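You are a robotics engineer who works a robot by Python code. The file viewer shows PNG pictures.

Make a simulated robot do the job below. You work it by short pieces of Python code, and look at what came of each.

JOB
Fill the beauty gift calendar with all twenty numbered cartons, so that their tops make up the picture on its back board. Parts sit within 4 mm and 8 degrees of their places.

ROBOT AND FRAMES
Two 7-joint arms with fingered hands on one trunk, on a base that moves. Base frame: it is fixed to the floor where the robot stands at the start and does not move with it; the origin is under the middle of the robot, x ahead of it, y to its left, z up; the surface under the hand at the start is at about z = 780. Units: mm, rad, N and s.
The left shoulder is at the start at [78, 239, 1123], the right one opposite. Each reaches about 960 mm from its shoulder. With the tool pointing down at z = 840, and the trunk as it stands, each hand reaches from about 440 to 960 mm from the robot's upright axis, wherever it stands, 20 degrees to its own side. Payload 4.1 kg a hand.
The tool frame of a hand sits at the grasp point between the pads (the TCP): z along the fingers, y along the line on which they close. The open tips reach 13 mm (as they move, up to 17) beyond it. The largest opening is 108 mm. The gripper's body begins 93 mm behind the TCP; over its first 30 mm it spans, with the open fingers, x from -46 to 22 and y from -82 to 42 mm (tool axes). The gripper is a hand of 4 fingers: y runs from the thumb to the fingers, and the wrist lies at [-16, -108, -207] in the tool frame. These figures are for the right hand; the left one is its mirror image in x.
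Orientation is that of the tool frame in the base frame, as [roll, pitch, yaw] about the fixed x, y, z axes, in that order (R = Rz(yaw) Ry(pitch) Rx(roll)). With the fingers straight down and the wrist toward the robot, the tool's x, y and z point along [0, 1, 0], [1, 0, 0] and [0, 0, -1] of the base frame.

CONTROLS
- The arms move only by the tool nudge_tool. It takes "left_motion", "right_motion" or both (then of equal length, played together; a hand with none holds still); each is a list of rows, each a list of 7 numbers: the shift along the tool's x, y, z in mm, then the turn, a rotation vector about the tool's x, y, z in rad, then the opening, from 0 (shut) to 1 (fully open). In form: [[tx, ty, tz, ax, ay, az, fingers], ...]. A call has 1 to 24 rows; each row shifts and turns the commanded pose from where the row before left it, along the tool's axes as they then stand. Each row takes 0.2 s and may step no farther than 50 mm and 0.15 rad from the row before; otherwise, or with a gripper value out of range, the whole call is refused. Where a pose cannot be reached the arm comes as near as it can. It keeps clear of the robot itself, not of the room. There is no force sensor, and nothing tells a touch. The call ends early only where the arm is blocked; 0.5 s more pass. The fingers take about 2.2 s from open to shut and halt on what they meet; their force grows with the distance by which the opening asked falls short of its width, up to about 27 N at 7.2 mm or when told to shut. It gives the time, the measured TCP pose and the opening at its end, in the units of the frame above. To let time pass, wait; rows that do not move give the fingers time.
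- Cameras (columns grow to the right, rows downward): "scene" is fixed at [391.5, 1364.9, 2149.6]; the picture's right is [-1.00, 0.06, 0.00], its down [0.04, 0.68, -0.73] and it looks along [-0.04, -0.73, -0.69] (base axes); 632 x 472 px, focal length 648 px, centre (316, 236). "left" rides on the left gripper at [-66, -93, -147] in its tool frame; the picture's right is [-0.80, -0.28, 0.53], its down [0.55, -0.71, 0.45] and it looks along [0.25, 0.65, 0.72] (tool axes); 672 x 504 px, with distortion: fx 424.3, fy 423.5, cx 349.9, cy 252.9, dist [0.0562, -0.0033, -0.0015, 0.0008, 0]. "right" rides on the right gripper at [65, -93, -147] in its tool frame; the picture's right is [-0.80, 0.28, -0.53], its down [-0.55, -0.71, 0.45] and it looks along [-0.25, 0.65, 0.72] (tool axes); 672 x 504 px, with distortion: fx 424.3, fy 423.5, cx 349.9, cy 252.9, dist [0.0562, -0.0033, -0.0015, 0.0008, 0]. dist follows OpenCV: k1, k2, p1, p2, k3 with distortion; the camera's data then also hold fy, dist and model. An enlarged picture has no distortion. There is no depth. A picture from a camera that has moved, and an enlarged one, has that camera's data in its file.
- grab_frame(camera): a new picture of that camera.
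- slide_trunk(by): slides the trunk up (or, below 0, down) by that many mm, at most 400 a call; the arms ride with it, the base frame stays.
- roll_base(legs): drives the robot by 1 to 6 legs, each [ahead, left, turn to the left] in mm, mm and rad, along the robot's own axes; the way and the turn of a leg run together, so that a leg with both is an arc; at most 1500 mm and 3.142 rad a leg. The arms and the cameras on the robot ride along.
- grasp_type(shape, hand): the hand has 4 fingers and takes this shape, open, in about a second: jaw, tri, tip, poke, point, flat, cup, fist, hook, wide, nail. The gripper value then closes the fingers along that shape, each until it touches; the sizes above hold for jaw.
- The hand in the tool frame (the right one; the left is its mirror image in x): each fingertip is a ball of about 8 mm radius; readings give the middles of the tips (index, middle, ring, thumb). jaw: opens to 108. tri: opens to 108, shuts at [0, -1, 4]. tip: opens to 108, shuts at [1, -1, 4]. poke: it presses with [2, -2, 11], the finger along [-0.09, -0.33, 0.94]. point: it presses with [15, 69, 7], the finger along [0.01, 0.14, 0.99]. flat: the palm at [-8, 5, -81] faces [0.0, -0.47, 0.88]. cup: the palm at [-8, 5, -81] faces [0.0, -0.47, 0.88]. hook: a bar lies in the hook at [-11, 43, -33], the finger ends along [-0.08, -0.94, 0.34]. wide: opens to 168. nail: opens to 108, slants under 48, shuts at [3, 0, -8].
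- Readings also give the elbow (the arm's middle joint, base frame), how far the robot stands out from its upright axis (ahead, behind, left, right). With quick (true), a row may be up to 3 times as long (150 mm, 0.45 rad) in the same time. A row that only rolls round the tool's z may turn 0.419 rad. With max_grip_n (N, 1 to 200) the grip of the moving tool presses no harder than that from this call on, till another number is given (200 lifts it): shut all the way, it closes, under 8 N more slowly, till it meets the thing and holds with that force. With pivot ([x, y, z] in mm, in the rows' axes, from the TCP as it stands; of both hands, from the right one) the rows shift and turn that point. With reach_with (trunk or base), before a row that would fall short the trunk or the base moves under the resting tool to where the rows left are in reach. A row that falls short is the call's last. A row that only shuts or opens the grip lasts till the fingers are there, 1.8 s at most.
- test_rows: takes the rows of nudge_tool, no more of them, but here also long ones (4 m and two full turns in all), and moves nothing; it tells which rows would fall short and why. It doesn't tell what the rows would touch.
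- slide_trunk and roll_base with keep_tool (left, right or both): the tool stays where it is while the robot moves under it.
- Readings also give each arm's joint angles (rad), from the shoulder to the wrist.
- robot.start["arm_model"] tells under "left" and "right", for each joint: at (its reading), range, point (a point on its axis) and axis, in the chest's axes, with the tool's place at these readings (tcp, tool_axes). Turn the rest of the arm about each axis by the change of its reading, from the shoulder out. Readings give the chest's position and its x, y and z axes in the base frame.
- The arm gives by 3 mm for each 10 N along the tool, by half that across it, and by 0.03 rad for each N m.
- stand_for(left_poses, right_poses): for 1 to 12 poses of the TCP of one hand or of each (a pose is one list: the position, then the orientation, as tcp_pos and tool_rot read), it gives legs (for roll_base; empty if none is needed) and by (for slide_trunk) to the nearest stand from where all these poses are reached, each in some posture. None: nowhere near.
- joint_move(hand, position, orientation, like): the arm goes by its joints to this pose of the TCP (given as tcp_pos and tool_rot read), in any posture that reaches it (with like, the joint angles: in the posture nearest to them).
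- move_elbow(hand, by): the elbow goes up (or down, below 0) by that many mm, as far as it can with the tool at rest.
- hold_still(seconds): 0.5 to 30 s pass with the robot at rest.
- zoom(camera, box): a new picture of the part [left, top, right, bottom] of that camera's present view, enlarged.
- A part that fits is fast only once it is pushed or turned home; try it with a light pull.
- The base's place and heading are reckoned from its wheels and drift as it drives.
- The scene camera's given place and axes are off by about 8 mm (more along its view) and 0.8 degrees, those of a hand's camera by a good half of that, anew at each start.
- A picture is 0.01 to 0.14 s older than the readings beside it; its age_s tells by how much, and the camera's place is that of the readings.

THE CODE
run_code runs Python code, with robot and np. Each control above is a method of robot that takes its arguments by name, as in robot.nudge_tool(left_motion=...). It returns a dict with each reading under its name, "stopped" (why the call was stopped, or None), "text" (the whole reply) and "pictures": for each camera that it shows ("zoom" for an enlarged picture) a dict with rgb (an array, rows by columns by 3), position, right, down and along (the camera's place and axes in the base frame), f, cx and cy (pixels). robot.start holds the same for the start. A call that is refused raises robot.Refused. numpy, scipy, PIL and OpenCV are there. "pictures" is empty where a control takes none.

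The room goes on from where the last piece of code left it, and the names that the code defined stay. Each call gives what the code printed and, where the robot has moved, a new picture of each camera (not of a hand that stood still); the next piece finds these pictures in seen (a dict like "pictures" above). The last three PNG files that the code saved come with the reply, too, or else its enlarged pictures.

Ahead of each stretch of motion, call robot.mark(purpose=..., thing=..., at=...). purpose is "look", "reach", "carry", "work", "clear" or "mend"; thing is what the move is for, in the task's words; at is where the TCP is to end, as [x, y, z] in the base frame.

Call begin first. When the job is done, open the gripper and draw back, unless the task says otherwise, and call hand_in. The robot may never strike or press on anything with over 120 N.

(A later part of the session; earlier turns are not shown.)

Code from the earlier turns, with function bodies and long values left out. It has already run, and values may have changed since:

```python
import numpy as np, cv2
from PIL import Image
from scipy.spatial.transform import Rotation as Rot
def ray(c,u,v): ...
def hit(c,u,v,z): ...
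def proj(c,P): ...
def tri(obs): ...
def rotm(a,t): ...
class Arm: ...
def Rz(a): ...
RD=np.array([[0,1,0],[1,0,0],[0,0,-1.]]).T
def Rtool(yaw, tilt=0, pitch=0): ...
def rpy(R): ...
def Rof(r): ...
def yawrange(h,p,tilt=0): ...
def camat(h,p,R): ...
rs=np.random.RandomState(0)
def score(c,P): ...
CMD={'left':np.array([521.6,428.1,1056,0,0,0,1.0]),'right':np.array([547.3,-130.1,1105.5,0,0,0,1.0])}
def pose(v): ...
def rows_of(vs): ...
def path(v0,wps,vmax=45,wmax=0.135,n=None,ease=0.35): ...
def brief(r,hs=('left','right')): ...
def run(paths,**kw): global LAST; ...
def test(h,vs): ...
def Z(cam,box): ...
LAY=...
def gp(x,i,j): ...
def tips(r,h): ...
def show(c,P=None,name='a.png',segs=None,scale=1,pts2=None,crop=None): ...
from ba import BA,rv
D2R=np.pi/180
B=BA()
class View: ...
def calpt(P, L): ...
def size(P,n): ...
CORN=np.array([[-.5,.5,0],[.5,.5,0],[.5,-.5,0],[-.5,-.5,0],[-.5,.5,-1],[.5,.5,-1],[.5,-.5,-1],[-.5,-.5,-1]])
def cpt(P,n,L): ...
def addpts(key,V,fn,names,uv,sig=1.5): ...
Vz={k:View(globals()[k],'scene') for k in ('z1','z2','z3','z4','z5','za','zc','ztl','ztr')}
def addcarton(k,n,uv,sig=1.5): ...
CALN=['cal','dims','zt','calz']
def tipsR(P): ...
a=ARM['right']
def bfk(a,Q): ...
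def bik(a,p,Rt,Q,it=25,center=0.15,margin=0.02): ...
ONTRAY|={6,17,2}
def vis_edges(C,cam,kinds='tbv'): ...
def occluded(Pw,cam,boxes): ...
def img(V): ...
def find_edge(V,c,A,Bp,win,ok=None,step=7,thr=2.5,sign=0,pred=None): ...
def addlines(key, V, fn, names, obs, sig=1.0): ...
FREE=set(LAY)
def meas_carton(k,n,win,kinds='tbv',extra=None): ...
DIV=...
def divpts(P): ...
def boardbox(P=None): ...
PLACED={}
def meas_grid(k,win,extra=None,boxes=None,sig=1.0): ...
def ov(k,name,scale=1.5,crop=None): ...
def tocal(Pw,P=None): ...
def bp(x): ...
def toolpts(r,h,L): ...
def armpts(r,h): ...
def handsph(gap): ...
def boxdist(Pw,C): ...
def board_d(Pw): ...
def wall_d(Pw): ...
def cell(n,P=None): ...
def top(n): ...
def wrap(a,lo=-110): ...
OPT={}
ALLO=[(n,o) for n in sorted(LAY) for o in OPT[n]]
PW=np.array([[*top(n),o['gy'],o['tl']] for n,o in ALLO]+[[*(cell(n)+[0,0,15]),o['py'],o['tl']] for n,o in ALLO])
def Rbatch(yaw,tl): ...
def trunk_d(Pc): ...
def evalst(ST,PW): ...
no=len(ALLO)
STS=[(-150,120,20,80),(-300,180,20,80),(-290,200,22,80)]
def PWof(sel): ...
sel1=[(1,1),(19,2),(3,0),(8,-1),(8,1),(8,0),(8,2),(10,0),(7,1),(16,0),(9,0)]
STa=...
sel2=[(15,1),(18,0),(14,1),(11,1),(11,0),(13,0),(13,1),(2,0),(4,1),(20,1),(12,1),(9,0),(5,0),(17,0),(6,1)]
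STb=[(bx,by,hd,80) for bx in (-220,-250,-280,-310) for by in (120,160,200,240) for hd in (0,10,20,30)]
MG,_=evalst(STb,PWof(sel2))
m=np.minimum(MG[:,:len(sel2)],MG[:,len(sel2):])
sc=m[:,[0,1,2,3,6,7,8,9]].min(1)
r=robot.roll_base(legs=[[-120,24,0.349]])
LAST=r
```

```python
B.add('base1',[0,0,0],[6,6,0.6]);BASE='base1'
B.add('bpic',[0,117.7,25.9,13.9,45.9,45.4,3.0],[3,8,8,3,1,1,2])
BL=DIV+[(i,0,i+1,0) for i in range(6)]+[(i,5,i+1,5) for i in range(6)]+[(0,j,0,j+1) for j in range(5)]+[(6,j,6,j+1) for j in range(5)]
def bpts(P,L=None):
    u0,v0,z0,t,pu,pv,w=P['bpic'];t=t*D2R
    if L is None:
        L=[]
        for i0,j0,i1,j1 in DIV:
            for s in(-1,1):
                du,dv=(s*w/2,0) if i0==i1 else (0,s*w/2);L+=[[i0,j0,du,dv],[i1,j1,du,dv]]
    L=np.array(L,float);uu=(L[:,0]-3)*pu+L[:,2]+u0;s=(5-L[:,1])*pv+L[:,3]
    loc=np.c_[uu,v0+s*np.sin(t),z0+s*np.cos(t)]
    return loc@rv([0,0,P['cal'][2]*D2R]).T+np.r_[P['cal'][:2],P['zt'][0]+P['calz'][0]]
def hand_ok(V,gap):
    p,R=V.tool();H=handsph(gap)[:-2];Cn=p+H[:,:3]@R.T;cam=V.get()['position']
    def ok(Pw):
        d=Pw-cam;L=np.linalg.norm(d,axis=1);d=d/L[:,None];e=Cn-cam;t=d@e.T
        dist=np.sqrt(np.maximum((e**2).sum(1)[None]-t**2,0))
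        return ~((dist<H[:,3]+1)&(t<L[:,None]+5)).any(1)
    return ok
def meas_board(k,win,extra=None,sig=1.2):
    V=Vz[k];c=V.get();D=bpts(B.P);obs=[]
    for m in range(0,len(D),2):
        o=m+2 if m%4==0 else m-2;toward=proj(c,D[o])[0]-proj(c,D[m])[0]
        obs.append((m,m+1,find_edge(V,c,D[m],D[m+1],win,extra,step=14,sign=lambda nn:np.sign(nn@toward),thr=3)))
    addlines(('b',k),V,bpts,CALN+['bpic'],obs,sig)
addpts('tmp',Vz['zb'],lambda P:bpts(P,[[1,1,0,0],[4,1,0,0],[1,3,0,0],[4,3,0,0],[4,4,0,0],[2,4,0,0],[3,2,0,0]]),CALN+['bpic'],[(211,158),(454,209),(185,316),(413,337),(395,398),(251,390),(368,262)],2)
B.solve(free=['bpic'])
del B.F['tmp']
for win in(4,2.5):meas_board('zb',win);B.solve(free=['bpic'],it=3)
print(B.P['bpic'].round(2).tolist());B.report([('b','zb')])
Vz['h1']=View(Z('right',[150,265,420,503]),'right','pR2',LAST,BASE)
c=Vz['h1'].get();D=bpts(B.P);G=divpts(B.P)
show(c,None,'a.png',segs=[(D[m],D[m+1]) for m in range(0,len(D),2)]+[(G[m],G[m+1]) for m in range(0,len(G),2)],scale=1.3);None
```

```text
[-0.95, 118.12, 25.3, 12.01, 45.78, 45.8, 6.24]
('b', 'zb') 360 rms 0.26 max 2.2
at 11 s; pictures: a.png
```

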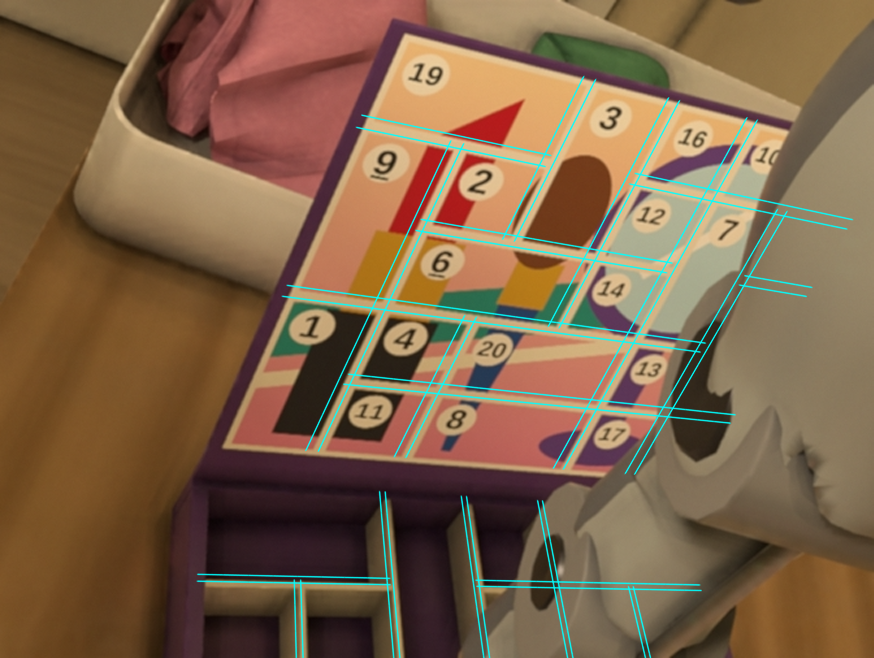

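```python
for win in (8,4,2.5):
    ok=hand_ok(Vz['h1'],105);meas_board('h1',win,ok);meas_grid('h1',win,ok)
    B.solve(free=['base1','pR2','bpic'],it=3)
B.solve(it=3);B.report([('b','h1'),('g','h1'),('b','zb')])
def pp(*ns):
    for n in ns:print(n,np.round(B.P[n],2).tolist(),np.round(B.sd[n],2).tolist() if n in B.sd else '')
pp('base1','pR2','right','scene','cal','dims','zt','calz','bpic')
def chest(r=None):
    r=LAST if r is None else r
    return np.array(r['chest position']),np.array(r['chest axes']).T
def simq(vs,q,avoid=True,r=None):
    co,Rc=chest(r);out=[];q=np.array(q,float)
    for vv in vs:
        p,R=pose(vv);p=Rc.T@(p-co);R=Rc.T@R
        q,ok=a.ik(p,R,q,40)
        mg=np.minimum(q-a.rng[:,0],a.rng[:,1]-q).min()
        if avoid and mg<0.25:
            Q,m,_=bik(a,p[None],R[None],q[None],7,0.08);q=Q[0];mg=m[0];ok=mg>0
        pt,Rt,P,A=a.fk(q);off=P[5]-80*A[5]
        Sp=np.stack([off,(off+P[4])/2,P[4],P[3],P[5]]);rad=np.array([52,48,50,65,60])
        H=handsph(vv[6]*105);Sp=np.vstack([Sp,pt+H[:,:3]@Rt.T]);rad=np.r_[rad,H[:,3]]
        Sw=Sp@Rc.T+co
        out.append((mg if ok else -1,(board_d(Sw)-rad).min(),(wall_d(Sw)-rad).min(),(trunk_d(Sp)-rad).min(),Sw[3,2]))
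    return q,np.array(out)
# candidates for the posture above carton 8
o=[o for o in OPT[8] if o['k']==0][0]
pre=np.r_[top(8)[:2],930,o['gy'],0,0,1]
co,Rc=chest();q0=np.array(LAST['right_joint angles'])
for name,tg in (('8k0',pre),('8k2',np.r_[top(8)[:2],930,3,0,0,1]),('10k0',np.r_[top(10)[:2],930,97,14,0,1]),('17k0',np.r_[top(17)[:2],930,96,0,0,1])):
    p,R=pose(tg);sols=[]
    for i in range(40):
        s=rs.uniform(a.rng[:,0],a.rng[:,1]);s[4]=abs(s[4]);s[5]=-abs(s[5])
        q,ok=a.ik(Rc.T@(p-co),Rc.T@R,s,100)
        if ok and q[5]<0:
            ph=np.array([Rc@a.fk(q0+(q-q0)*s)[0]+co for s in np.linspace(0,1,21)])
            d=p-ph[0];tt=np.clip((ph-ph[0])@d/(d@d),0,1);dev=np.linalg.norm(ph-ph[0]-tt[:,None]*d,axis=1).max()
            sols.append((round(dev),q.round(2).tolist(),Rc@a.fk(q)[2][3]+co,ph.max(0)))
    print(name)
    for s in sorted(sols,key=lambda s:s[0])[::4]:print('  ',*s)
```

```text
('b', 'zb') 360 rms 0.26 max 2.2
('b', 'h1') 254 rms 0.34 max 2.2
('g', 'h1') 58 rms 0.19 max 0.5
base1 [-1.03, 0.84, 0.27] [1.67, 2.0, 0.19]
pR2 [-0.03, 0.02, -0.05, -0.05, 0.04, 0.01] [0.99, 0.99, 0.76, 0.11, 0.1, 0.14]
right [-1.95, -0.7, 4.23, -0.18, 0.17, 0.17] [0.61, 0.57, 0.84, 0.12, 0.13, 0.11]
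scene [-6.41, 5.75, 6.93, 1.11, 0.08, 0.01] [2.79, 1.32, 4.06, 0.04, 0.09, 0.09]
cal [373.57, 312.4, 21.46] [0.85, 0.94, 0.13]
dims [45.9, 6.23, 43.75] [0.12, 0.06, 0.12]
zt [782.02, 782.91] [1.12, 1.53]
calz [34.16, 3.07, 4.0] [1.14, 0.03, 2.0]
bpic [-0.47, 119.08, 24.41, 11.98, 45.87, 45.88, 6.27] [0.39, 0.71, 0.72, 0.12, 0.13, 0.14, 0.07]
8k0
   422 [1.65, 0.82, -2.11, 0.98, 2.55, -1.68, -2.67] [ 421.1 -220.8 1283.8] [ 792.4  307.3 1425.7]
   466 [1.28, 0.92, -1.25, 1.08, 2.0, -1.97, -2.38] [ 414.5 -285.  1195.6] [ 827.9  205.2 1516.7]
   468 [1.27, 0.91, -1.22, 1.08, 1.98, -1.98, -2.38] [ 414.1 -285.9 1192. ] [ 828.5  202.4 1519.3]
   766 [1.56, 0.17, 2.19, 0.63, -1.94, -1.98, 2.92] [ 399.8  -45.7 1194.7] [ 710.8  168.7 1785.7]
8k2
   185 [1.88, 1.28, -2.52, 2.02, 0.56, -0.64, 2.03] [ 346.3 -376.1 1364.3] [ 608.6  246.4 1274.6]
   218 [1.45, 1.41, -1.9, 2.06, 0.7, -0.88, 1.69] [ 332.5 -431.6 1286.4] [ 616.1  216.7 1343. ]
   348 [0.49, 0.99, -0.46, 2.02, 0.6, -1.51, 1.02] [ 291.6 -421.2 1028.9] [ 680.7  147.4 1489.8]
   371 [0.45, 0.82, -0.3, 2.0, 0.5, -1.62, 0.86] [ 283.3 -384.6  980.3] [ 689.4  149.6 1510.9]
   406 [0.45, 0.54, -0.07, 1.96, 0.3, -1.75, 0.57] [ 272.  -302.9  921.7] [ 698.2  153.8 1542.9]
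   766 [2.01, 0.07, 2.53, 1.72, -1.1, -0.73, -1.41] [ 338.9   30.2 1342.6] [ 614.2  151.2 1693.4]
10k0
   329 [1.79, 0.87, -2.05, 1.56, 2.83, -0.69, -1.05] [ 408.3 -224.9 1337.3] [ 604.4  334.  1446.9]
   336 [1.55, 0.97, -1.67, 1.65, 2.37, -0.78, -0.71] [ 412.5 -279.3 1275.2] [ 614.8  288.1 1467.1]
   439 [0.77, 0.54, -0.35, 1.7, 1.44, -1.69, -0.38] [ 353.9 -243.   993.4] [ 700.2  148.2 1565.7]
   461 [0.73, 0.37, -0.16, 1.69, 1.27, -1.88, -0.42] [ 333.7 -194.6  961.2] [ 712.9  150.6 1585. ]
   468 [0.73, 0.31, -0.1, 1.68, 1.21, -1.95, -0.45] [ 326.8 -176.4  953.8] [ 716.7  151.4 1591.5]
   751 [1.75, -0.31, 2.09, 1.31, -1.09, -1.88, -1.91] [ 285.4  111.8 1211. ] [ 687.5  162.7 1749.9]
17k0
   132 [1.98, 1.39, -2.54, 2.48, 1.25, -0.12, 0.02] [ 315.3 -408.7 1379.3] [ 382.2  193.8 1272.8]
   133 [1.96, 1.41, -2.5, 2.48, 1.3, -0.15, -0.02] [ 314.3 -412.4 1375.7] [ 386.   195.3 1280. ]
   296 [0.33, 1.17, -0.37, 2.48, 1.48, -1.21, -0.25] [ 248.9 -483.  1065.8] [ 525.   144.7 1476.1]
   322 [-1.12, 2.41, 0.76, 2.38, 1.91, -0.2, -0.46] [ 290.  -401.6 1377.3] [ 515.6  144.7 1414.8]
   328 [0.26, 0.96, -0.19, 2.47, 1.44, -1.46, -0.27] [ 233.6 -449.   994.4] [ 543.   144.7 1499.8]
   374 [0.25, 0.54, 0.05, 2.47, 1.35, -1.93, -0.34] [ 208.1 -339.4  892.5] [ 569.4  144.7 1539.2]
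   379 [0.25, 0.5, 0.07, 2.47, 1.34, -1.97, -0.35] [ 206.  -325.7  885.4] [ 571.4  144.7 1542.8]
at 11 s; pictures: none, as the robot has not moved
```

```python
N=200000
Q=np.c_[rs.uniform(0.8,2.0,N),rs.uniform(0.7,1.5,N),rs.uniform(-2.2,-0.8,N),rs.uniform(1.5,2.35,N),rs.uniform(0.6,2.4,N),rs.uniform(-1.1,-0.4,N),rs.uniform(-1.8,1.5,N)]
p,R,P,A=bfk(a,Q);p=p@Rc.T+co;R=Rc@R
sel=np.where((R[:,2,2]<-0.97)&(p[:,2]>1010)&(p[:,2]<1130)&(p[:,0]>380)&(p[:,0]<560)&(np.abs(p[:,1]+60)<120))[0];print(len(sel))
res=[]
for i in sel[:1500]:
    ph=bfk(a,q0+(Q[i]-q0)*np.linspace(0,1,15)[:,None])[0]@Rc.T+co
    d=ph[-1]-ph[0];tt=np.clip((ph-ph[0])@d/(d@d),0,1);dev=np.linalg.norm(ph-ph[0]-tt[:,None]*d,axis=1).max()
    res.append((dev,i,ph.max(0)))
res.sort(key=lambda s:s[0])
for dev,i,mx in res[:400:16]:print(round(dev),Q[i].round(2).tolist(),p[i],round(np.degrees(np.arctan2(R[i,1,1],R[i,0,1]))),(Rc@P[i,3]+co)[2].round(),mx)
```

```text
526
129 [2.0, 1.32, -2.14, 2.35, 0.8, -0.49, 1.27] [ 467.5   44.  1068. ] 56 1397.0 [ 467.5  231.1 1328.6]
173 [1.56, 1.42, -1.72, 2.24, 0.78, -0.65, 1.38] [ 544.7    4.1 1054.2] 35 1314.0 [ 544.7  208.3 1371.6]
193 [1.92, 1.17, -1.93, 2.29, 1.07, -0.98, 1.2] [ 495.    33.2 1054.8] 43 1388.0 [ 495.   266.9 1400.2]
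204 [1.76, 1.49, -1.86, 2.31, 1.68, -0.47, -0.23] [ 465.1  -31.4 1024.3] 92 1351.0 [ 504.5  203.7 1404. ]
213 [1.94, 1.35, -2.05, 2.08, 1.56, -0.4, 0.52] [ 555.1   -5.9 1065.7] 56 1385.0 [ 563.9  241.1 1394. ]
219 [1.38, 1.48, -1.43, 2.31, 1.24, -0.76, 0.72] [ 491.7  -31.4 1032.1] 54 1292.0 [ 520.7  180.7 1422.6]
227 [1.18, 1.31, -1.18, 2.23, 1.1, -0.72, 0.73] [ 508.6   46.6 1044.7] 59 1234.0 [ 523.1  180.6 1434.7]
232 [1.77, 1.37, -1.52, 2.35, 1.55, -0.92, 0.82] [ 429.4   28.8 1113.2] 56 1363.0 [ 459.   214.7 1468. ]
238 [1.65, 1.32, -1.52, 2.29, 1.5, -0.95, 0.51] [ 455.3    8.2 1061.3] 68 1335.0 [ 495.   219.2 1458.7]
244 [1.34, 1.41, -1.33, 2.28, 1.41, -0.8, 0.19] [ 487.7  -18.1 1027. ] 78 1280.0 [ 531.4  181.2 1445.6]
249 [1.61, 1.22, -1.5, 2.23, 1.9, -0.93, -0.24] [ 400.7   22.5 1015.7] 105 1319.0 [ 480.9  243.  1471.9]
254 [1.4, 1.33, -1.38, 2.14, 1.33, -0.81, 0.66] [ 534.1   11.6 1040.5] 54 1282.0 [ 561.1  201.2 1449. ]
258 [1.5, 1.38, -1.38, 2.15, 1.44, -0.72, 0.44] [ 536.4   17.9 1096.2] 64 1309.0 [ 556.8  193.4 1466.1]
262 [1.56, 1.41, -1.44, 2.21, 1.56, -0.86, 0.51] [ 497.   -11.4 1072.7] 60 1321.0 [ 541.1  197.8 1466.5]
267 [1.84, 1.36, -1.85, 2.07, 1.85, -0.67, -0.16] [ 527.   -32.3 1045.3] 81 1369.0 [ 577.9  235.4 1442.4]
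270 [1.55, 1.31, -1.53, 2.07, 1.91, -0.6, -0.11] [ 497.7   36.1 1034.3] 80 1311.0 [ 553.1  218.  1461.4]
274 [1.34, 1.47, -1.09, 2.33, 2.03, -0.81, -0.21] [ 392.3    4.  1090. ] 94 1295.0 [ 485.3  158.1 1505. ]
278 [1.15, 1.29, -1.01, 2.18, 1.25, -0.97, 0.88] [ 528.    21.2 1065.1] 44 1228.0 [ 560.3  163.1 1480.1]
281 [1.28, 1.37, -0.98, 2.3, 1.56, -0.91, 0.57] [ 452.7   33.9 1121.9] 64 1272.0 [ 498.2  157.1 1507.2]
286 [1.49, 1.35, -1.38, 2.2, 1.91, -1.01, -0.31] [ 437.2  -30.8 1023.4] 100 1303.0 [ 538.3  201.8 1485.3]
290 [1.83, 1.32, -1.73, 2.14, 2.31, -1.07, -1.06] [ 407.6  -51.3 1038.9] 133 1372.0 [ 536.4  241.1 1483.5]
294 [1.4, 1.49, -1.19, 2.25, 1.77, -0.94, -0.29] [ 481.2  -49.9 1081.7] 94 1305.0 [ 551.3  158.3 1501.4]
297 [0.99, 1.45, -0.86, 2.32, 1.77, -1.02, -0.3] [ 431.6  -62.  1020.2] 97 1235.0 [ 542.   144.7 1494.8]
300 [0.96, 1.4, -0.92, 2.11, 1.5, -0.85, 0.36] [ 536.9  -52.9 1017.6] 56 1217.0 [ 602.3  144.7 1477.3]
306 [1.69, 1.39, -1.71, 1.94, 1.93, -0.79, -0.08] [ 553.1  -70.1 1031.1] 69 1339.0 [ 628.3  214.2 1463.8]
at 11 s; pictures: none, as the robot has not moved
```

```python
def opt(n,k):return [o for o in OPT[n] if o['k']==k][0]
def torep(v):
    # true frame -> the frame the robot reckons in
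    b=B.P[BASE];o=np.r_[LAST['robot x, y, heading'][:2],0];v=np.array(v,float)
    v[:3]=rv([0,0,-b[2]*D2R])@(v[:3]-o-np.r_[b[:2],0])+o;v[3]-=b[2];return v
GAPMAX=105.6
def gfrac(g):return min(1.0,g/GAPMAX)
def transit(v0,v1,h0,h1,mid=(0,0,0),ym=0.5,tail=[]):
    v0=np.array(v0,float);v1=np.array(v1,float);w=[]
    a1=v0.copy();a1[2]+=h0;b1=v1.copy();b1[2]+=h1
    if h0>0:w.append(a1)
    m=(a1+b1)/2;m[2]=max(a1[2],b1[2])+25 if h0>0 else m[2]+10;m[:3]+=mid;m[3:6]=a1[3:6]+(b1[3:6]-a1[3:6])*ym;m[6]=b1[6]
    w+=[m,b1]
    if h1>0:w.append(v1)
    return path(v0,w+list(tail))
def bestpath(v0,v1,h0,h1,q,verbose=True):
    best=None
    for mid,ym in [((0,0,0),0.5),((0,0,0),0.3),((0,0,0),0.7),((50,-30,0),0.5),((-50,-30,0),0.5),((90,0,0),0.5),((-60,0,0),0.25),((-60,0,0),0.75),((0,-60,0),0.3),((0,-60,0),0.7),((100,0,0),0.3),((100,0,0),0.7)]:
        vs=transit(v0,v1,h0,h1,mid,ym);q2,o=simq(vs,q);mn=o.min(0)
        ends=np.minimum(o[0],o[-1])
        s=min(mn[0]-min(0.15,ends[0]-0.02),(mn[1]-min(20,ends[1]-2))/100,(mn[2]-min(20,ends[2]-2))/100,(mn[3]-30)/100)
        if best is None or s>best[0]:best=(s,vs,q2,mn,mid,ym)
        if s>=0:break
    if verbose:print('  rows',len(best[1])-1,'score %.2f'%best[0],'margin %.2f board %.0f wall %.0f trunk %.0f elbow z %.0f'%tuple(best[3]),best[4:],best[2].round(2).tolist())
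    return best[1],best[2]
v0=np.array([540,0,1050,35,0,0,1.0]);p,R=pose(v0)
qF,ok=a.ik(Rc.T@(p-co),Rc.T@R,[1.56,1.42,-1.72,2.24,0.78,-0.65,1.38]);print(ok,qF.round(2).tolist())
def simseq(seq,v,q,h0=0):
    for n,k in seq:
        o=opt(n,k);print(n,k)
        g=np.r_[top(n),o['gy'],o['tl'],0,gfrac(o['w']+18)]
        vs,q=bestpath(v,g,h0,45,q);g[6]=gfrac(o['w'])
        hv=np.r_[cell(n)+[0,0,48],o['py'],o['tl'],0,g[6]]
        vs,q=bestpath(g,hv,60,0,q);v=hv.copy();v[2]-=45;v[6]=gfrac(o['w']+8);h0=45
        q,oo=simq([hv,v],q);print('   place',oo[-1].round(2).tolist())
    return v,q
simseq([(7,1),(10,0),(19,2),(8,0),(1,1),(3,0),(16,0)],v0,qF)
```

```text
True [1.73, 1.33, -1.81, 2.21, 1.04, -0.83, 1.24]
7 1
  rows 11 score 0.15 margin 0.30 board 377 wall 90 trunk 296 elbow z 1199 ((0, 0, 0), 0.5) [1.38, 0.82, -1.85, 1.68, 0.86, -1.28, 2.24]
  rows 21 score 0.01 margin 0.05 board 41 wall 93 trunk 253 elbow z 1199 ((0, 0, 0), 0.5) [1.9, 0.15, -2.5, 1.25, 0.74, 0.54, 1.19]
   place [0.1, 28.08, 219.39, 268.88, 1255.29]
10 0
  rows 10 score 0.02 margin 0.12 board 28 wall 160 trunk 269 elbow z 1251 ((0, 0, 0), 0.5) [1.58, 0.78, -2.35, 1.42, 0.18, 0.62, 1.41]
  rows 13 score 0.02 margin 0.24 board 16 wall 160 trunk 248 elbow z 1248 ((0, 0, 0), 0.5) [1.91, 0.06, -2.21, 1.44, 0.96, -0.6, 2.41]
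   place [0.32, 6.05, 239.88, 251.97, 1253.33]
19 2
  rows 20 score 0.02 margin 0.24 board 6 wall 26 trunk 250 elbow z 1248 ((0, 0, 0), 0.5) [1.46, 1.09, -2.25, 1.51, 0.62, -0.63, 1.56]
  rows 28 score 0.02 margin 0.28 board 16 wall 30 trunk 257 elbow z 1244 ((0, 0, 0), 0.5) [1.77, 0.04, -2.17, 1.06, -0.07, 1.15, 0.44]
   place [0.36, 6.13, 284.35, 254.83, 1207.74]
8 0
  rows 18 score 0.02 margin 0.25 board 6 wall 34 trunk 255 elbow z 1166 ((0, 0, 0), 0.5) [1.36, 0.72, -2.28, 0.51, -0.52, 1.71, 0.08]
  rows 24 score 0.03 margin 0.18 board 160 wall 34 trunk 246 elbow z 1166 ((0, 0, 0), 0.3) [1.95, 0.39, -2.27, 2.04, 0.72, -0.92, 2.48]
   place [0.27, 150.14, 285.81, 247.67, 1308.96]
1 1
  rows 17 score 0.01 margin 0.11 board 150 wall 9 trunk 247 elbow z 1162 ((0, 0, 0), 0.5) [1.33, 0.69, -1.88, 1.12, 1.03, -1.28, 2.89]
  rows 28 score 0.02 margin 0.12 board 129 wall 9 trunk 297 elbow z 1158 ((0, 0, 0), 0.5) [1.78, 0.51, -2.31, 1.71, 0.25, 0.56, 1.58]
   place [0.25, 116.01, 288.06, 300.95, 1260.13]
3 0
  rows 16 score 0.06 margin 0.21 board 116 wall 77 trunk 299 elbow z 1183 ((0, 0, 0), 0.5) [1.28, 1.0, -2.29, 0.71, -0.13, 1.46, 0.81]
  rows 18 score 0.07 margin 0.22 board 29 wall 77 trunk 223 elbow z 1183 ((0, 0, 0), 0.5) [1.98, 0.1, -2.13, 1.82, 0.87, -0.89, 2.57]
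   place [0.39, 18.81, 355.31, 224.63, 1288.4]
16 0
  rows 14 score 0.02 margin 0.25 board 19 wall 196 trunk 224 elbow z 1239 ((0, 0, 0), 0.5) [1.36, 1.24, -2.11, 1.71, -0.03, 0.16, 1.81]
  rows 14 score 0.02 margin 0.25 board 16 wall 196 trunk 254 elbow z 1239 ((0, 0, 0), 0.5) [1.89, 0.12, -2.11, 1.67, 0.82, -0.8, 2.53]
   place [0.42, 5.85, 315.4, 258.14, 1258.52]
at 11 s; pictures: none, as the robot has not moved
```

```python
def elbow_to(q,z):
    co,Rc=chest();p,R,P,A=a.fk(q);q=q.copy()
    for i in range(300):
        pt,Rt,P,A=a.fk(q);J=np.vstack([np.cross(A,pt-P).T/300,A.T]);nv=np.linalg.svd(J)[2][-1]
        e=(Rc@P[3]+co)[2]-z
        if abs(e)<2:break
        dz=(a.fk(q+1e-3*nv)[2][3][2]-P[3][2])/1e-3
        q,_=a.ik(p,R,q-nv*np.clip(e/dz,-0.05,0.05))
    return q
for z in (1200,1120):
    qq=elbow_to(qF,z);print('=====',z,qq.round(2).tolist())
    simseq([(7,1),(10,0),(19,2),(8,0),(1,1),(3,0),(16,0)],v0,qq)
```

```text
===== 1200 [1.09, 1.21, -0.95, 2.2, 1.05, -1.27, 1.0]
7 1
  rows 11 score 0.16 margin 0.31 board 377 wall 90 trunk 292 elbow z 1060 ((0, 0, 0), 0.5) [0.95, 0.74, -1.19, 1.62, 0.55, -1.6, 1.88]
  rows 21 score 0.17 margin 0.32 board 41 wall 93 trunk 287 elbow z 1060 ((0, 0, 0), 0.5) [1.36, 0.32, -1.31, 1.34, 1.66, -0.88, -0.45]
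   place [0.68, 28.09, 219.49, 279.04, 1116.39]
10 0
  rows 10 score 0.08 margin 0.68 board 28 wall 160 trunk 279 elbow z 1116 ((0, 0, 0), 0.5) [1.07, 0.87, -1.22, 1.59, 1.89, -0.93, -0.58]
  rows 13 score 0.02 margin 0.52 board 16 wall 160 trunk 256 elbow z 1092 ((0, 0, 0), 0.5) [1.28, 0.12, -1.39, 1.38, 0.6, -1.21, 1.72]
   place [0.49, 6.05, 239.88, 245.57, 1068.07]
19 2
  rows 20 score 0.02 margin 0.49 board 6 wall 26 trunk 246 elbow z 1068 ((0, 0, 0), 0.5) [1.01, 1.14, -1.48, 1.51, 0.61, -0.91, 1.11]
  rows 28 score 0.02 margin 0.39 board 16 wall 30 trunk 267 elbow z 1152 ((0, 0, 0), 0.5) [1.5, 0.11, -1.39, 1.27, 2.21, -1.3, -2.01]
   place [0.47, 6.13, 311.35, 260.61, 1144.69]
8 0
  rows 18 score 0.02 margin 0.22 board 6 wall 34 trunk 261 elbow z 1145 ((0, 0, 0), 0.5) [1.29, 0.79, -1.57, 0.89, 2.11, -1.75, -2.57]
  rows 25 score -0.06 margin -1.00 board 127 wall 34 trunk 24 elbow z 1167 ((-60, 0, 0), 0.25) [2.72, -0.38, -2.55, 1.96, 2.84, 0.09, 1.25]
   place [-1.0, 118.03, 347.68, 46.13, 1393.15]
1 1
  rows 18 score -0.26 margin -1.00 board 118 wall 9 trunk 4 elbow z 1174 ((100, 0, 0), 0.7) [1.38, 0.67, -1.98, 1.13, 1.1, -1.23, 2.92]
  rows 28 score 0.02 margin 0.10 board 129 wall 9 trunk 301 elbow z 1170 ((0, 0, 0), 0.5) [1.74, 0.53, -2.26, 1.69, 0.14, 0.56, 1.66]
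   place [0.3, 116.01, 288.06, 304.25, 1250.33]
3 0
  rows 16 score 0.09 margin 0.24 board 116 wall 77 trunk 303 elbow z 1183 ((0, 0, 0), 0.5) [1.29, 1.0, -2.3, 0.71, -0.12, 1.46, 0.81]
  rows 18 score 0.08 margin 0.23 board 29 wall 77 trunk 222 elbow z 1183 ((0, 0, 0), 0.5) [1.97, 0.1, -2.12, 1.82, 0.87, -0.9, 2.56]
   place [0.4, 18.81, 355.31, 224.03, 1285.95]
16 0
  rows 14 score 0.02 margin 0.24 board 19 wall 196 trunk 223 elbow z 1238 ((0, 0, 0), 0.5) [1.35, 1.24, -2.11, 1.71, -0.05, 0.16, 1.83]
  rows 14 score 0.02 margin 0.25 board 16 wall 196 trunk 253 elbow z 1238 ((0, 0, 0), 0.5) [1.9, 0.11, -2.12, 1.67, 0.82, -0.79, 2.54]
   place [0.41, 5.85, 315.4, 257.44, 1260.17]
===== 1120 [0.89, 1.03, -0.64, 2.19, 0.99, -1.5, 0.87]
7 1
  rows 11 score 0.08 margin 0.23 board 367 wall 90 trunk 292 elbow z 1012 ((0, 0, 0), 0.5) [0.82, 0.65, -0.97, 1.59, 0.4, -1.67, 1.72]
  rows 21 score 0.08 margin 0.23 board 41 wall 93 trunk 279 elbow z 1012 ((0, 0, 0), 0.5) [1.27, 0.29, -1.17, 1.34, 1.53, -0.99, -0.45]
   place [0.65, 28.09, 219.48, 269.77, 1086.4]
10 0
  rows 10 score 0.08 margin 0.65 board 28 wall 160 trunk 270 elbow z 1084 ((0, 0, 0), 0.5) [0.96, 0.82, -1.04, 1.6, 1.77, -1.05, -0.54]
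  rows 13 score 0.02 margin 0.47 board 16 wall 160 trunk 239 elbow z 1054 ((0, 0, 0), 0.5) [1.17, 0.07, -1.24, 1.36, 0.49, -1.29, 1.59]
   place [0.44, 6.05, 239.88, 227.54, 1033.84]
19 2
  rows 20 score 0.02 margin 0.44 board 6 wall 26 trunk 228 elbow z 1034 ((0, 0, 0), 0.5) [0.86, 1.1, -1.21, 1.5, 0.57, -1.0, 0.97]
  rows 28 score 0.02 margin 0.38 board 16 wall 30 trunk 265 elbow z 1111 ((0, 0, 0), 0.5) [1.44, 0.1, -1.31, 1.28, 2.12, -1.36, -1.96]
   place [0.46, 6.13, 311.35, 257.46, 1124.9]
8 0
  rows 18 score 0.02 margin 0.18 board 6 wall 34 trunk 257 elbow z 1125 ((0, 0, 0), 0.5) [1.25, 0.79, -1.49, 0.9, 2.05, -1.78, -2.55]
  rows 24 score 0.05 margin 0.20 board 160 wall 34 trunk 220 elbow z 1136 ((-50, -30, 0), 0.5) [1.29, 0.53, -1.56, 2.03, 0.6, -1.5, 1.85]
   place [0.55, 150.14, 285.8, 222.53, 1108.12]
1 1
  rows 17 score 0.02 margin 0.34 board 150 wall 9 trunk 222 elbow z 1082 ((0, 0, 0), 0.5) [1.07, 0.65, -1.32, 1.05, 0.64, -1.48, 2.67]
  rows 28 score 0.02 margin 0.05 board 129 wall 9 trunk 212 elbow z 1082 ((0, 0, 0), 0.3) [1.94, 0.38, -2.51, 1.79, 0.73, 0.61, 1.2]
   place [0.09, 116.01, 288.06, 284.39, 1295.24]
3 0
  rows 17 score -0.01 margin 0.08 board 116 wall 77 trunk 282 elbow z 1181 ((100, 0, 0), 0.7) [1.28, 1.01, -2.27, 0.7, -0.15, 1.46, 0.82]
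  rows 18 score 0.06 margin 0.21 board 29 wall 77 trunk 223 elbow z 1181 ((0, 0, 0), 0.5) [1.99, 0.1, -2.14, 1.82, 0.87, -0.88, 2.58]
   place [0.38, 18.81, 355.31, 224.85, 1289.3]
16 0
  rows 14 score 0.02 margin 0.25 board 19 wall 196 trunk 224 elbow z 1239 ((0, 0, 0), 0.5) [1.36, 1.24, -2.11, 1.71, -0.03, 0.16, 1.81]
  rows 14 score 0.02 margin 0.25 board 16 wall 196 trunk 254 elbow z 1239 ((0, 0, 0), 0.5) [1.89, 0.11, -2.11, 1.67, 0.82, -0.8, 2.53]
   place [0.42, 5.85, 315.4, 257.78, 1259.38]
at 11 s; pictures: none, as the robot has not moved
```

```python
v0=np.array([510,-5,1045,30,0,0,1.0]);p,R=pose(v0)
qF2,ok=a.ik(Rc.T@(p-co),Rc.T@R,elbow_to(qF,1160));print(ok,qF2.round(2).tolist())
robot.mark(purpose='reach',thing='carton 7',at=[float(x) for x in top(7)])
try:
    r=robot.joint_move(hand='right',position=[float(x) for x in p],orientation=[float(x) for x in rpy(R)],like=[float(x) for x in qF2])
    LAST=r;CMD['right']=v0.copy();print(r['text'][:300]);brief(r,['right'])
except robot.Refused as e:print('refused',e)
```

```text
True [0.95, 1.14, -0.79, 2.31, 0.96, -1.46, 1.1]
clock: 15.6
left_tcp_pos: [-110.9, 745.5, 1243.3]
left_tool_rot: [-3.14, -0.004, 2.602]
left_finger_gap: 107.5
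left_shape: jaw
left_fingertips: [[-9.1, 61.0, 3.8], [9.3, 61.9, 3.9], [27.4, 62.1, -0.5], [7.0, -60.7, 2.0]]
left_joint angles: [-0.834, 1.314, 1.593, 2.072, 1.428, -1.834, 0.646]
left_elb
right tcp [511.1, -3.6, 1044.8] err [ 1.1  1.4 -0.2] rot err deg [-0.2  0.2  0.2] gap 105.6 q [0.95, 1.14, -0.78, 2.32, 0.97, -1.47, 1.1] elbow [360.8, -399.2, 1159.1]
stopped None clock 15.6 base [-114.1, 4.6, 0.328] chest [-113.7, 6.9, 1201.9]
at 16 s; pictures: scene, right
```

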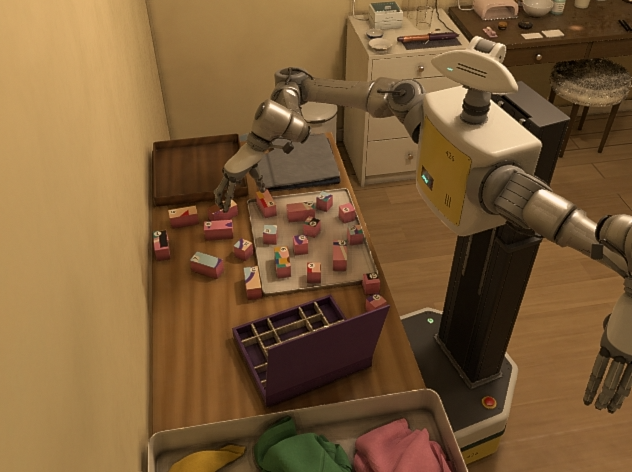

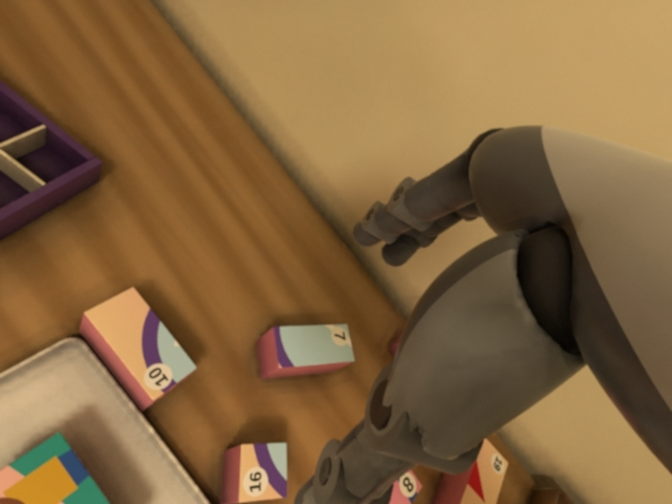

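```python
Vz['h2']=View(Z('right',[0,225,372,503]),'right','pR3',LAST,BASE)
Vz['h3']=View(Z('right',[0,70,250,257]),'right','pR3',LAST,BASE)
ok=hand_ok(Vz['h2'],105)
for win in (9,4,2.5):
    for n in (7,10,16,6):meas_carton('h2',n,win,extra=ok)
    meas_grid('h3',win)
    B.solve(free=['base1','pR3'],it=3)
B.solve(it=3);B.report([k for k in B.F if k[1] in('h2','h3')])
pp('base1','pR3','pR2','pR1','pR0','right','scene','cal','dims','zt','calz','c7','c10')
ov('h2','a.png',1.2);None
```

```text
('e', 'h2', 7) 102 rms 0.79 max 2.5
('e', 'h2', 10) 92 rms 0.33 max 1.4
('e', 'h2', 16) 54 rms 0.34 max 1.4
('e', 'h2', 6) 18 rms 0.72 max 1.3
('g', 'h3') 46 rms 0.12 max 0.3
base1 [-1.43, 0.59, 0.31] [1.04, 1.63, 0.13]
pR3 [-0.04, -0.02, 1.06, 0.0, 0.02, 0.03] [0.85, 0.87, 0.58, 0.11, 0.1, 0.11]
pR2 [-0.0, 0.03, -0.33, -0.06, 0.04, -0.02] [0.85, 0.87, 0.72, 0.11, 0.09, 0.11]
pR1 [-0.09, -0.27, 0.09, 0.1, -0.03, -0.07] [0.69, 0.77, 0.58, 0.09, 0.08, 0.1]
pR0 [0.53, -0.2, -0.3, -0.04, 0.06, 0.02] [0.8, 0.81, 0.6, 0.1, 0.1, 0.1]
right [-2.04, -0.72, 3.39, -0.2, 0.17, 0.18] [0.54, 0.53, 0.65, 0.1, 0.11, 0.1]
scene [-7.07, 6.38, 5.22, 1.12, 0.11, 0.03] [2.62, 1.21, 3.58, 0.03, 0.09, 0.08]
cal [373.3, 312.04, 21.43] [0.81, 0.89, 0.12]
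dims [45.99, 6.3, 43.73] [0.1, 0.04, 0.1]
zt [782.23, 784.85] [0.92, 1.14]
calz [32.74, 3.07, 4.0] [0.27, 0.03, 2.0]
c7 [634.26, 0.41, -116.45] [0.8, 0.82, 0.14]
c10 [500.22, 80.12, 96.86] [0.69, 0.73, 0.14]
at 16 s; pictures: a.png
```

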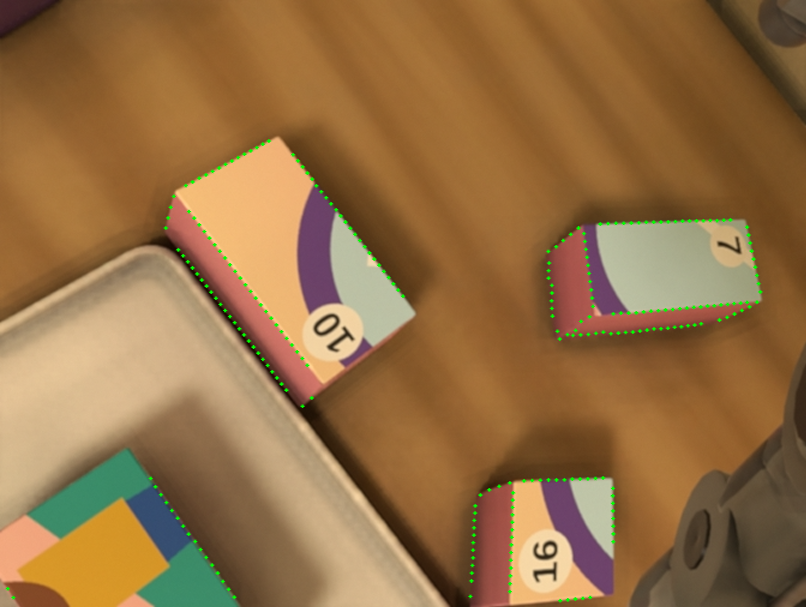

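```python
def curq():return np.array(LAST['right_joint angles'])
def tsum(t):return t.split('\n')[0] if 'every row' in t else t
n,k=7,1;o=opt(n,k)
g=torep(np.r_[top(n)+[0,0,-1.5],wrap(B.P['c7'][2]+90*k),o['tl'],0,1.0]);print(g)
vs,_=bestpath(CMD['right'],g,0,45,curq());t=test('right',vs);print(tsum(t))
if 'every row' in t:
    r=run({'right':vs});print(r['right_fingertips'])
```

```text
[635.7  -4.2 824.5 -26.8   0.    0.    1. ]
  rows 10 score 0.05 margin 0.20 board 375 wall 90 trunk 255 elbow z 1034 ((0, 0, 0), 0.5) [0.87, 0.7, -1.07, 1.62, 0.47, -1.64, 1.8]
every row is in reach
right tcp [636.2, -1.7, 823.8] err [ 0.5  2.5 -0.7] rot err deg [-0.1 -0.   0.2] gap 105.6 q [0.87, 0.7, -1.06, 1.62, 0.46, -1.65, 1.79] elbow [374.0, -273.5, 1031.2]
stopped None clock 17.9 base [-114.1, 4.6, 0.328] chest [-115.5, 5.9, 1199.5]
[[10.1, 61.0, 3.5], [-9.9, 62.2, 4.2], [-27.1, -6.9, -59.8], [-7.2, -61.6, 2.1]]
at 18 s; pictures: scene, right
```

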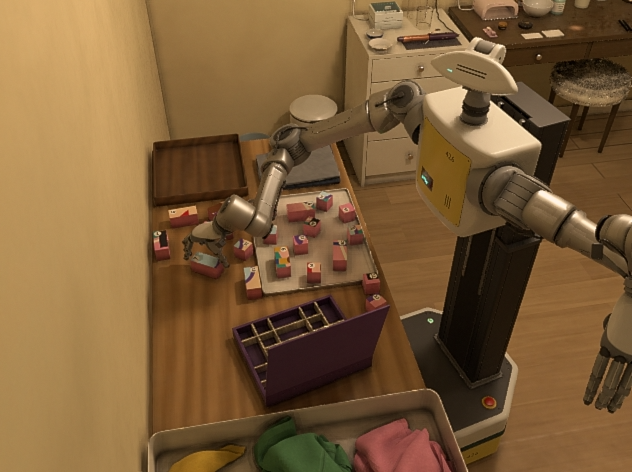

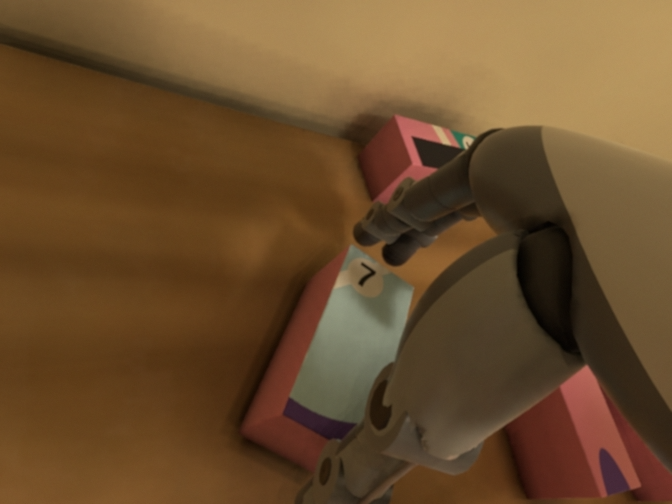

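```python
CNT=[3]
def handviews(boxes,r=None):
    r=LAST if r is None else r
    CNT[0]+=1;ks=[]
    for i,b in enumerate(boxes):
        k='h%d_%d'%(CNT[0],i);Vz[k]=View(Z('right',b),'right','pR%d'%CNT[0],r,BASE);ks.append(k)
    return ks,'pR%d'%CNT[0]
ks,pn=handviews([[110,220,488,503],[330,90,520,232]])
ok=hand_ok(Vz[ks[0]],105)
for win in (12,5,3):
    meas_carton(ks[0],7,win,extra=ok);meas_carton(ks[1],1,win,extra=ok,kinds='tv')
    B.solve(free=[pn],it=3)
B.solve(it=3);B.report([k for k in B.F if k[1] in ks]);pp(pn,'base1','right','dims','zt','c7')
p,R=Vz[ks[0]].tool();print('top centre in tool',R.T@(top(7)-p),(cpt(B.P,7,CORN[:4])-p)@R)
ov(ks[0],'a.png',1.2)
zs=Z('scene',[160,205,265,284]);Image.fromarray(zs['rgb']).save('b.png')
```

```text
('e', 'h4_0', 7) 137 rms 0.66 max 2.8
('e', 'h4_1', 1) 70 rms 0.63 max 2.5
pR4 [-0.32, 0.32, -0.27, 0.1, 0.05, 0.1] [0.72, 0.78, 0.59, 0.09, 0.08, 0.09]
base1 [-1.53, 0.44, 0.36] [0.89, 1.52, 0.12]
right [-1.95, -0.73, 3.27, -0.22, 0.15, 0.17] [0.48, 0.5, 0.58, 0.09, 0.1, 0.09]
dims [46.0, 6.32, 43.75] [0.08, 0.04, 0.09]
zt [782.27, 785.08] [0.77, 1.01]
c7 [634.25, 0.42, -116.41] [0.76, 0.79, 0.12]
top centre in tool [-3.1  1.4 -2.5] [[ 16.5  44.3  -2.5]
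 [-23.2  44.1  -2.5]
 [-22.7 -41.6  -2.5]
 [ 17.  -41.3  -2.5]]
at 18 s; pictures: a.png, b.png
```

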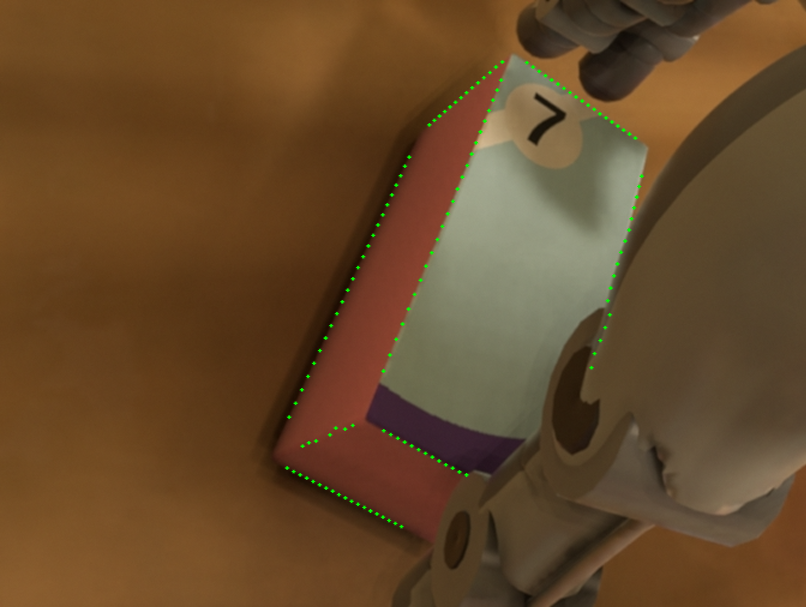

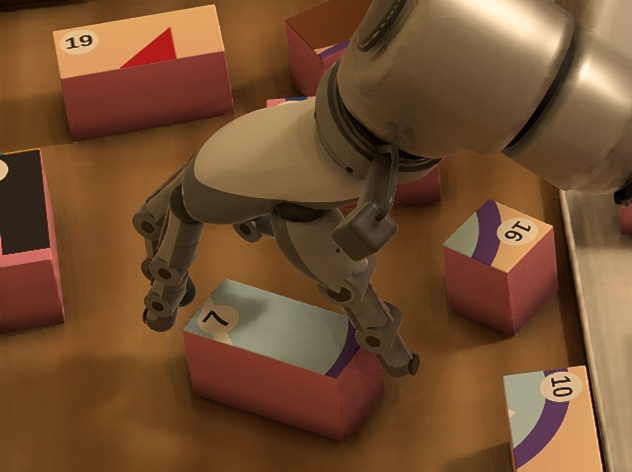

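```python
def close(f=10):
    v=CMD['right'].copy();v1=v.copy();v1[6]=0
    r=run({'right':np.array([v,v1])},max_grip_n=f);print('tips',r['right_fingertips']);return r
r=close()
```

```text
right tcp [636.2, -1.7, 824.1] err [ 0.5  2.5 -0.4] rot err deg [-0.1 -0.2  0.2] gap 85.3 q [0.87, 0.7, -1.06, 1.62, 0.46, -1.65, 1.79] elbow [374.5, -274.3, 1031.1]
stopped None clock 19.4 base [-114.1, 4.6, 0.328] chest [-115.6, 6.0, 1199.5]
tips [[10.6, 49.9, 4.8], [-10.3, 49.2, 3.1], [-27.3, -6.2, -61.1], [-6.4, -49.2, 2.1]]
at 19 s; pictures: scene, right
```

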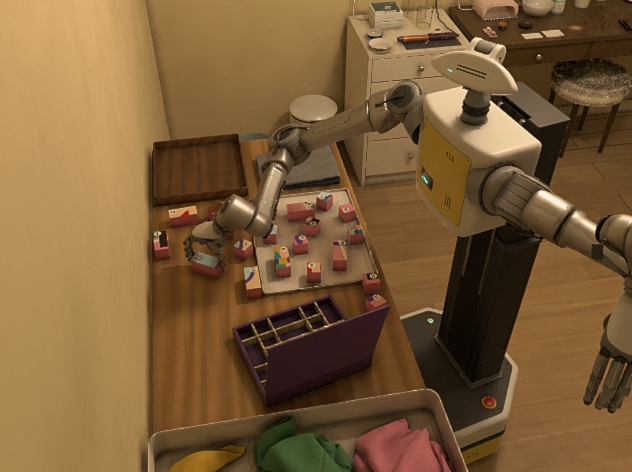

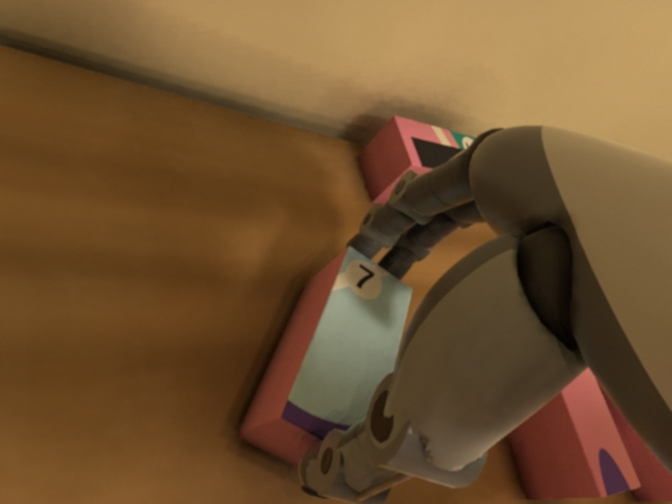

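```python
def wR(x):return rv([x[3]*D2R,x[4]*D2R,0])@rv([0,0,x[5]*D2R])
def wpts(P,name,n,L=CORN):
    x=P[name];return (np.atleast_2d(L)*size(P,n))@wR(x).T+x[:3]
def meas_w(k,name,n,win,extra=None,kinds='tbv',sig=1.0,others=None):
    V=Vz[k];c=V.get();C=wpts(B.P,name,n)
    boxes=[cpt(B.P,m,CORN) for m in FREE if m!=n]+[b for m,b in PLACED.items() if m!=n]+[boardbox()]+(others or [])
    def ok(Pw):
        o=~occluded(Pw,c['position'],boxes)
        return o if extra is None else o&extra(Pw)
    obs=[(i,j,find_edge(V,c,C[i],C[j],win,ok,thr=2.0)) for i,j in vis_edges(C,c['position'],kinds)]
    addlines(('w',k,name),V,lambda P:wpts(P,name,n),[name,'dims'],obs,sig)
def boxof(cam,Pw,pad=25,W=672,H=504,minw=112):
    uv=proj(cam,Pw);lo=np.maximum(uv.min(0)-pad,0);hi=np.minimum(uv.max(0)+pad,[W-1,H-1])
    w=min(max(hi[0]-lo[0],(hi[1]-lo[1])*W/H,minw),W-1);h=w*H/W;c=(lo+hi)/2
    x0=np.clip(c[0]-w/2,0,W-1-w);y0=np.clip(c[1]-h/2,0,H-1-h);return [x0,y0,x0+w,y0+h]
def rcam(r=None):
    r=LAST if r is None else r
    c=r['pictures'].get('right') or robot.grab_frame(camera='right')['pictures']['right']
    return View(c,'right','ptmp',r,BASE).get()
HELD={}
def inhand(P,V,name):
    p,R=V.tool(P);x=P[name];return R.T@(x[:3]-p),R.T@wR(x)
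def meas_grasp(n):
    name='G%d'%n;c=B.P['c%d'%n];FREE.discard(n)
    B.add(name,[c[0],c[1],top(n)[2],0,0,c[2]],[3,3,5,0.7,0.7,2])
    zi=1 if n in ONTRAY else 0
    B.F[('rest',name)]=(lambda P:np.array([(P[name][2]-P['zt'][zi]-P['dims'][2])/0.3]),[name,'zt','dims'])
    ks,pn=handviews([boxof(rcam(),wpts(B.P,name,n),30)]);V=Vz[ks[0]];gap=LAST['right_finger_gap']
    # start from the carton centred between the pads
    p,R=V.tool();tp=np.array(LAST['right_fingertips']);ym=(tp[:2,1].mean()+tp[3,1])/2
    B.P[name][:3]+=R[:,1]*(ym-R[:,1]@(B.P[name][:3]-p))
    ok=hand_ok(V,gap)
    for win in (16,8,4,3):
        meas_w(ks[0],name,n,win,ok,sig=1.5 if win<8 else 3);B.solve(free=[name,pn],it=3)
    t,Rr=inhand(B.P,V,name);HELD.update(n=n,V=V,name=name,k=ks[0])
    r_=B.F[('w',ks[0],name)][0](B.P)
    print('grasp',n,'top centre in tool',t,'moved',B.P[name][[0,1,5]]-c,'tilt',B.P[name][3:5],'pts',len(r_),'med res %.2f'%np.median(np.abs(r_)*1.5))
    print('  tips below top',((p+tp[[0,1,3]]@R.T-B.P[name][:3])@wR(B.P[name]))[:,2]*-1)
    return ks[0]
def vof(p,R,g,yref):
    e=Rot.from_matrix(RD.T@R).as_euler('ZYX',degrees=True);y=-e[0];y+=360*np.round((yref-y)/360)
    return np.r_[p,y,e[1],e[2],g]
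def hover_pose(n,py,dz):
    t,Rr=inhand(B.P,HELD['V'],HELD['name']);Rw=rv([0,0,B.P['cal'][2]*D2R])@Rr.T
    return torep(vof(cell(n)+[0,0,dz]-Rw@t,Rw,0,py))
kk=meas_grasp(7);ov(kk,'a.png',1)
hv=hover_pose(7,o['py'],25.3+10);print(hv)
def shut(vs):
    vs=vs.copy();vs[:,6]=0;return vs
def carry(n,hv,w,h1=22,q=None):
    v=CMD['right'].copy();v[6]=gfrac(w);h=hv.copy();h[6]=gfrac(w)
    vs,_=bestpath(v,h,62,h1,curq());vs=shut(vs);t=test('right',vs);print(tsum(t));return vs,'every row' in t
vs,okk=carry(7,hv,86)
if okk:
    robot.mark(purpose='carry',thing='carton 7',at=[float(x) for x in hv[:3]-[0,0,35]])
    r=run({'right':vs});print(r['right_fingertips'])
```

```text
grasp 7 top centre in tool [-3.1  0.4 -2.2] moved [-0.5  0.1  0.1] tilt [-0.  -0.1] pts 126 med res 0.16
  tips below top [6.6 4.9 4.2]
[430.1 353.3 866.5 111.2  -0.   -0.2   0. ]
  rows 21 score 0.11 margin 0.26 board 43 wall 93 trunk 282 elbow z 1031 ((0, 0, 0), 0.5) [1.28, 0.31, -1.23, 1.35, 1.56, -0.93, -0.45]
every row is in reach
right tcp [431.1, 353.5, 865.0] err [ 1.   0.2 -1.5] rot err deg [ 0.  -0.1  0.1] gap 81.9 q [1.27, 0.32, -1.22, 1.37, 1.54, -0.94, -0.44] elbow [397.3, -77.6, 1110.6]
stopped None clock 24.1 base [-114.1, 4.6, 0.328] chest [-114.5, 7.8, 1199.4]
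[[9.2, 48.5, 5.3], [-8.6, 49.3, 4.0], [-27.6, -5.6, -70.5], [-5.3, -48.4, 3.3]]
at 24 s; pictures: scene, right, a.png
```

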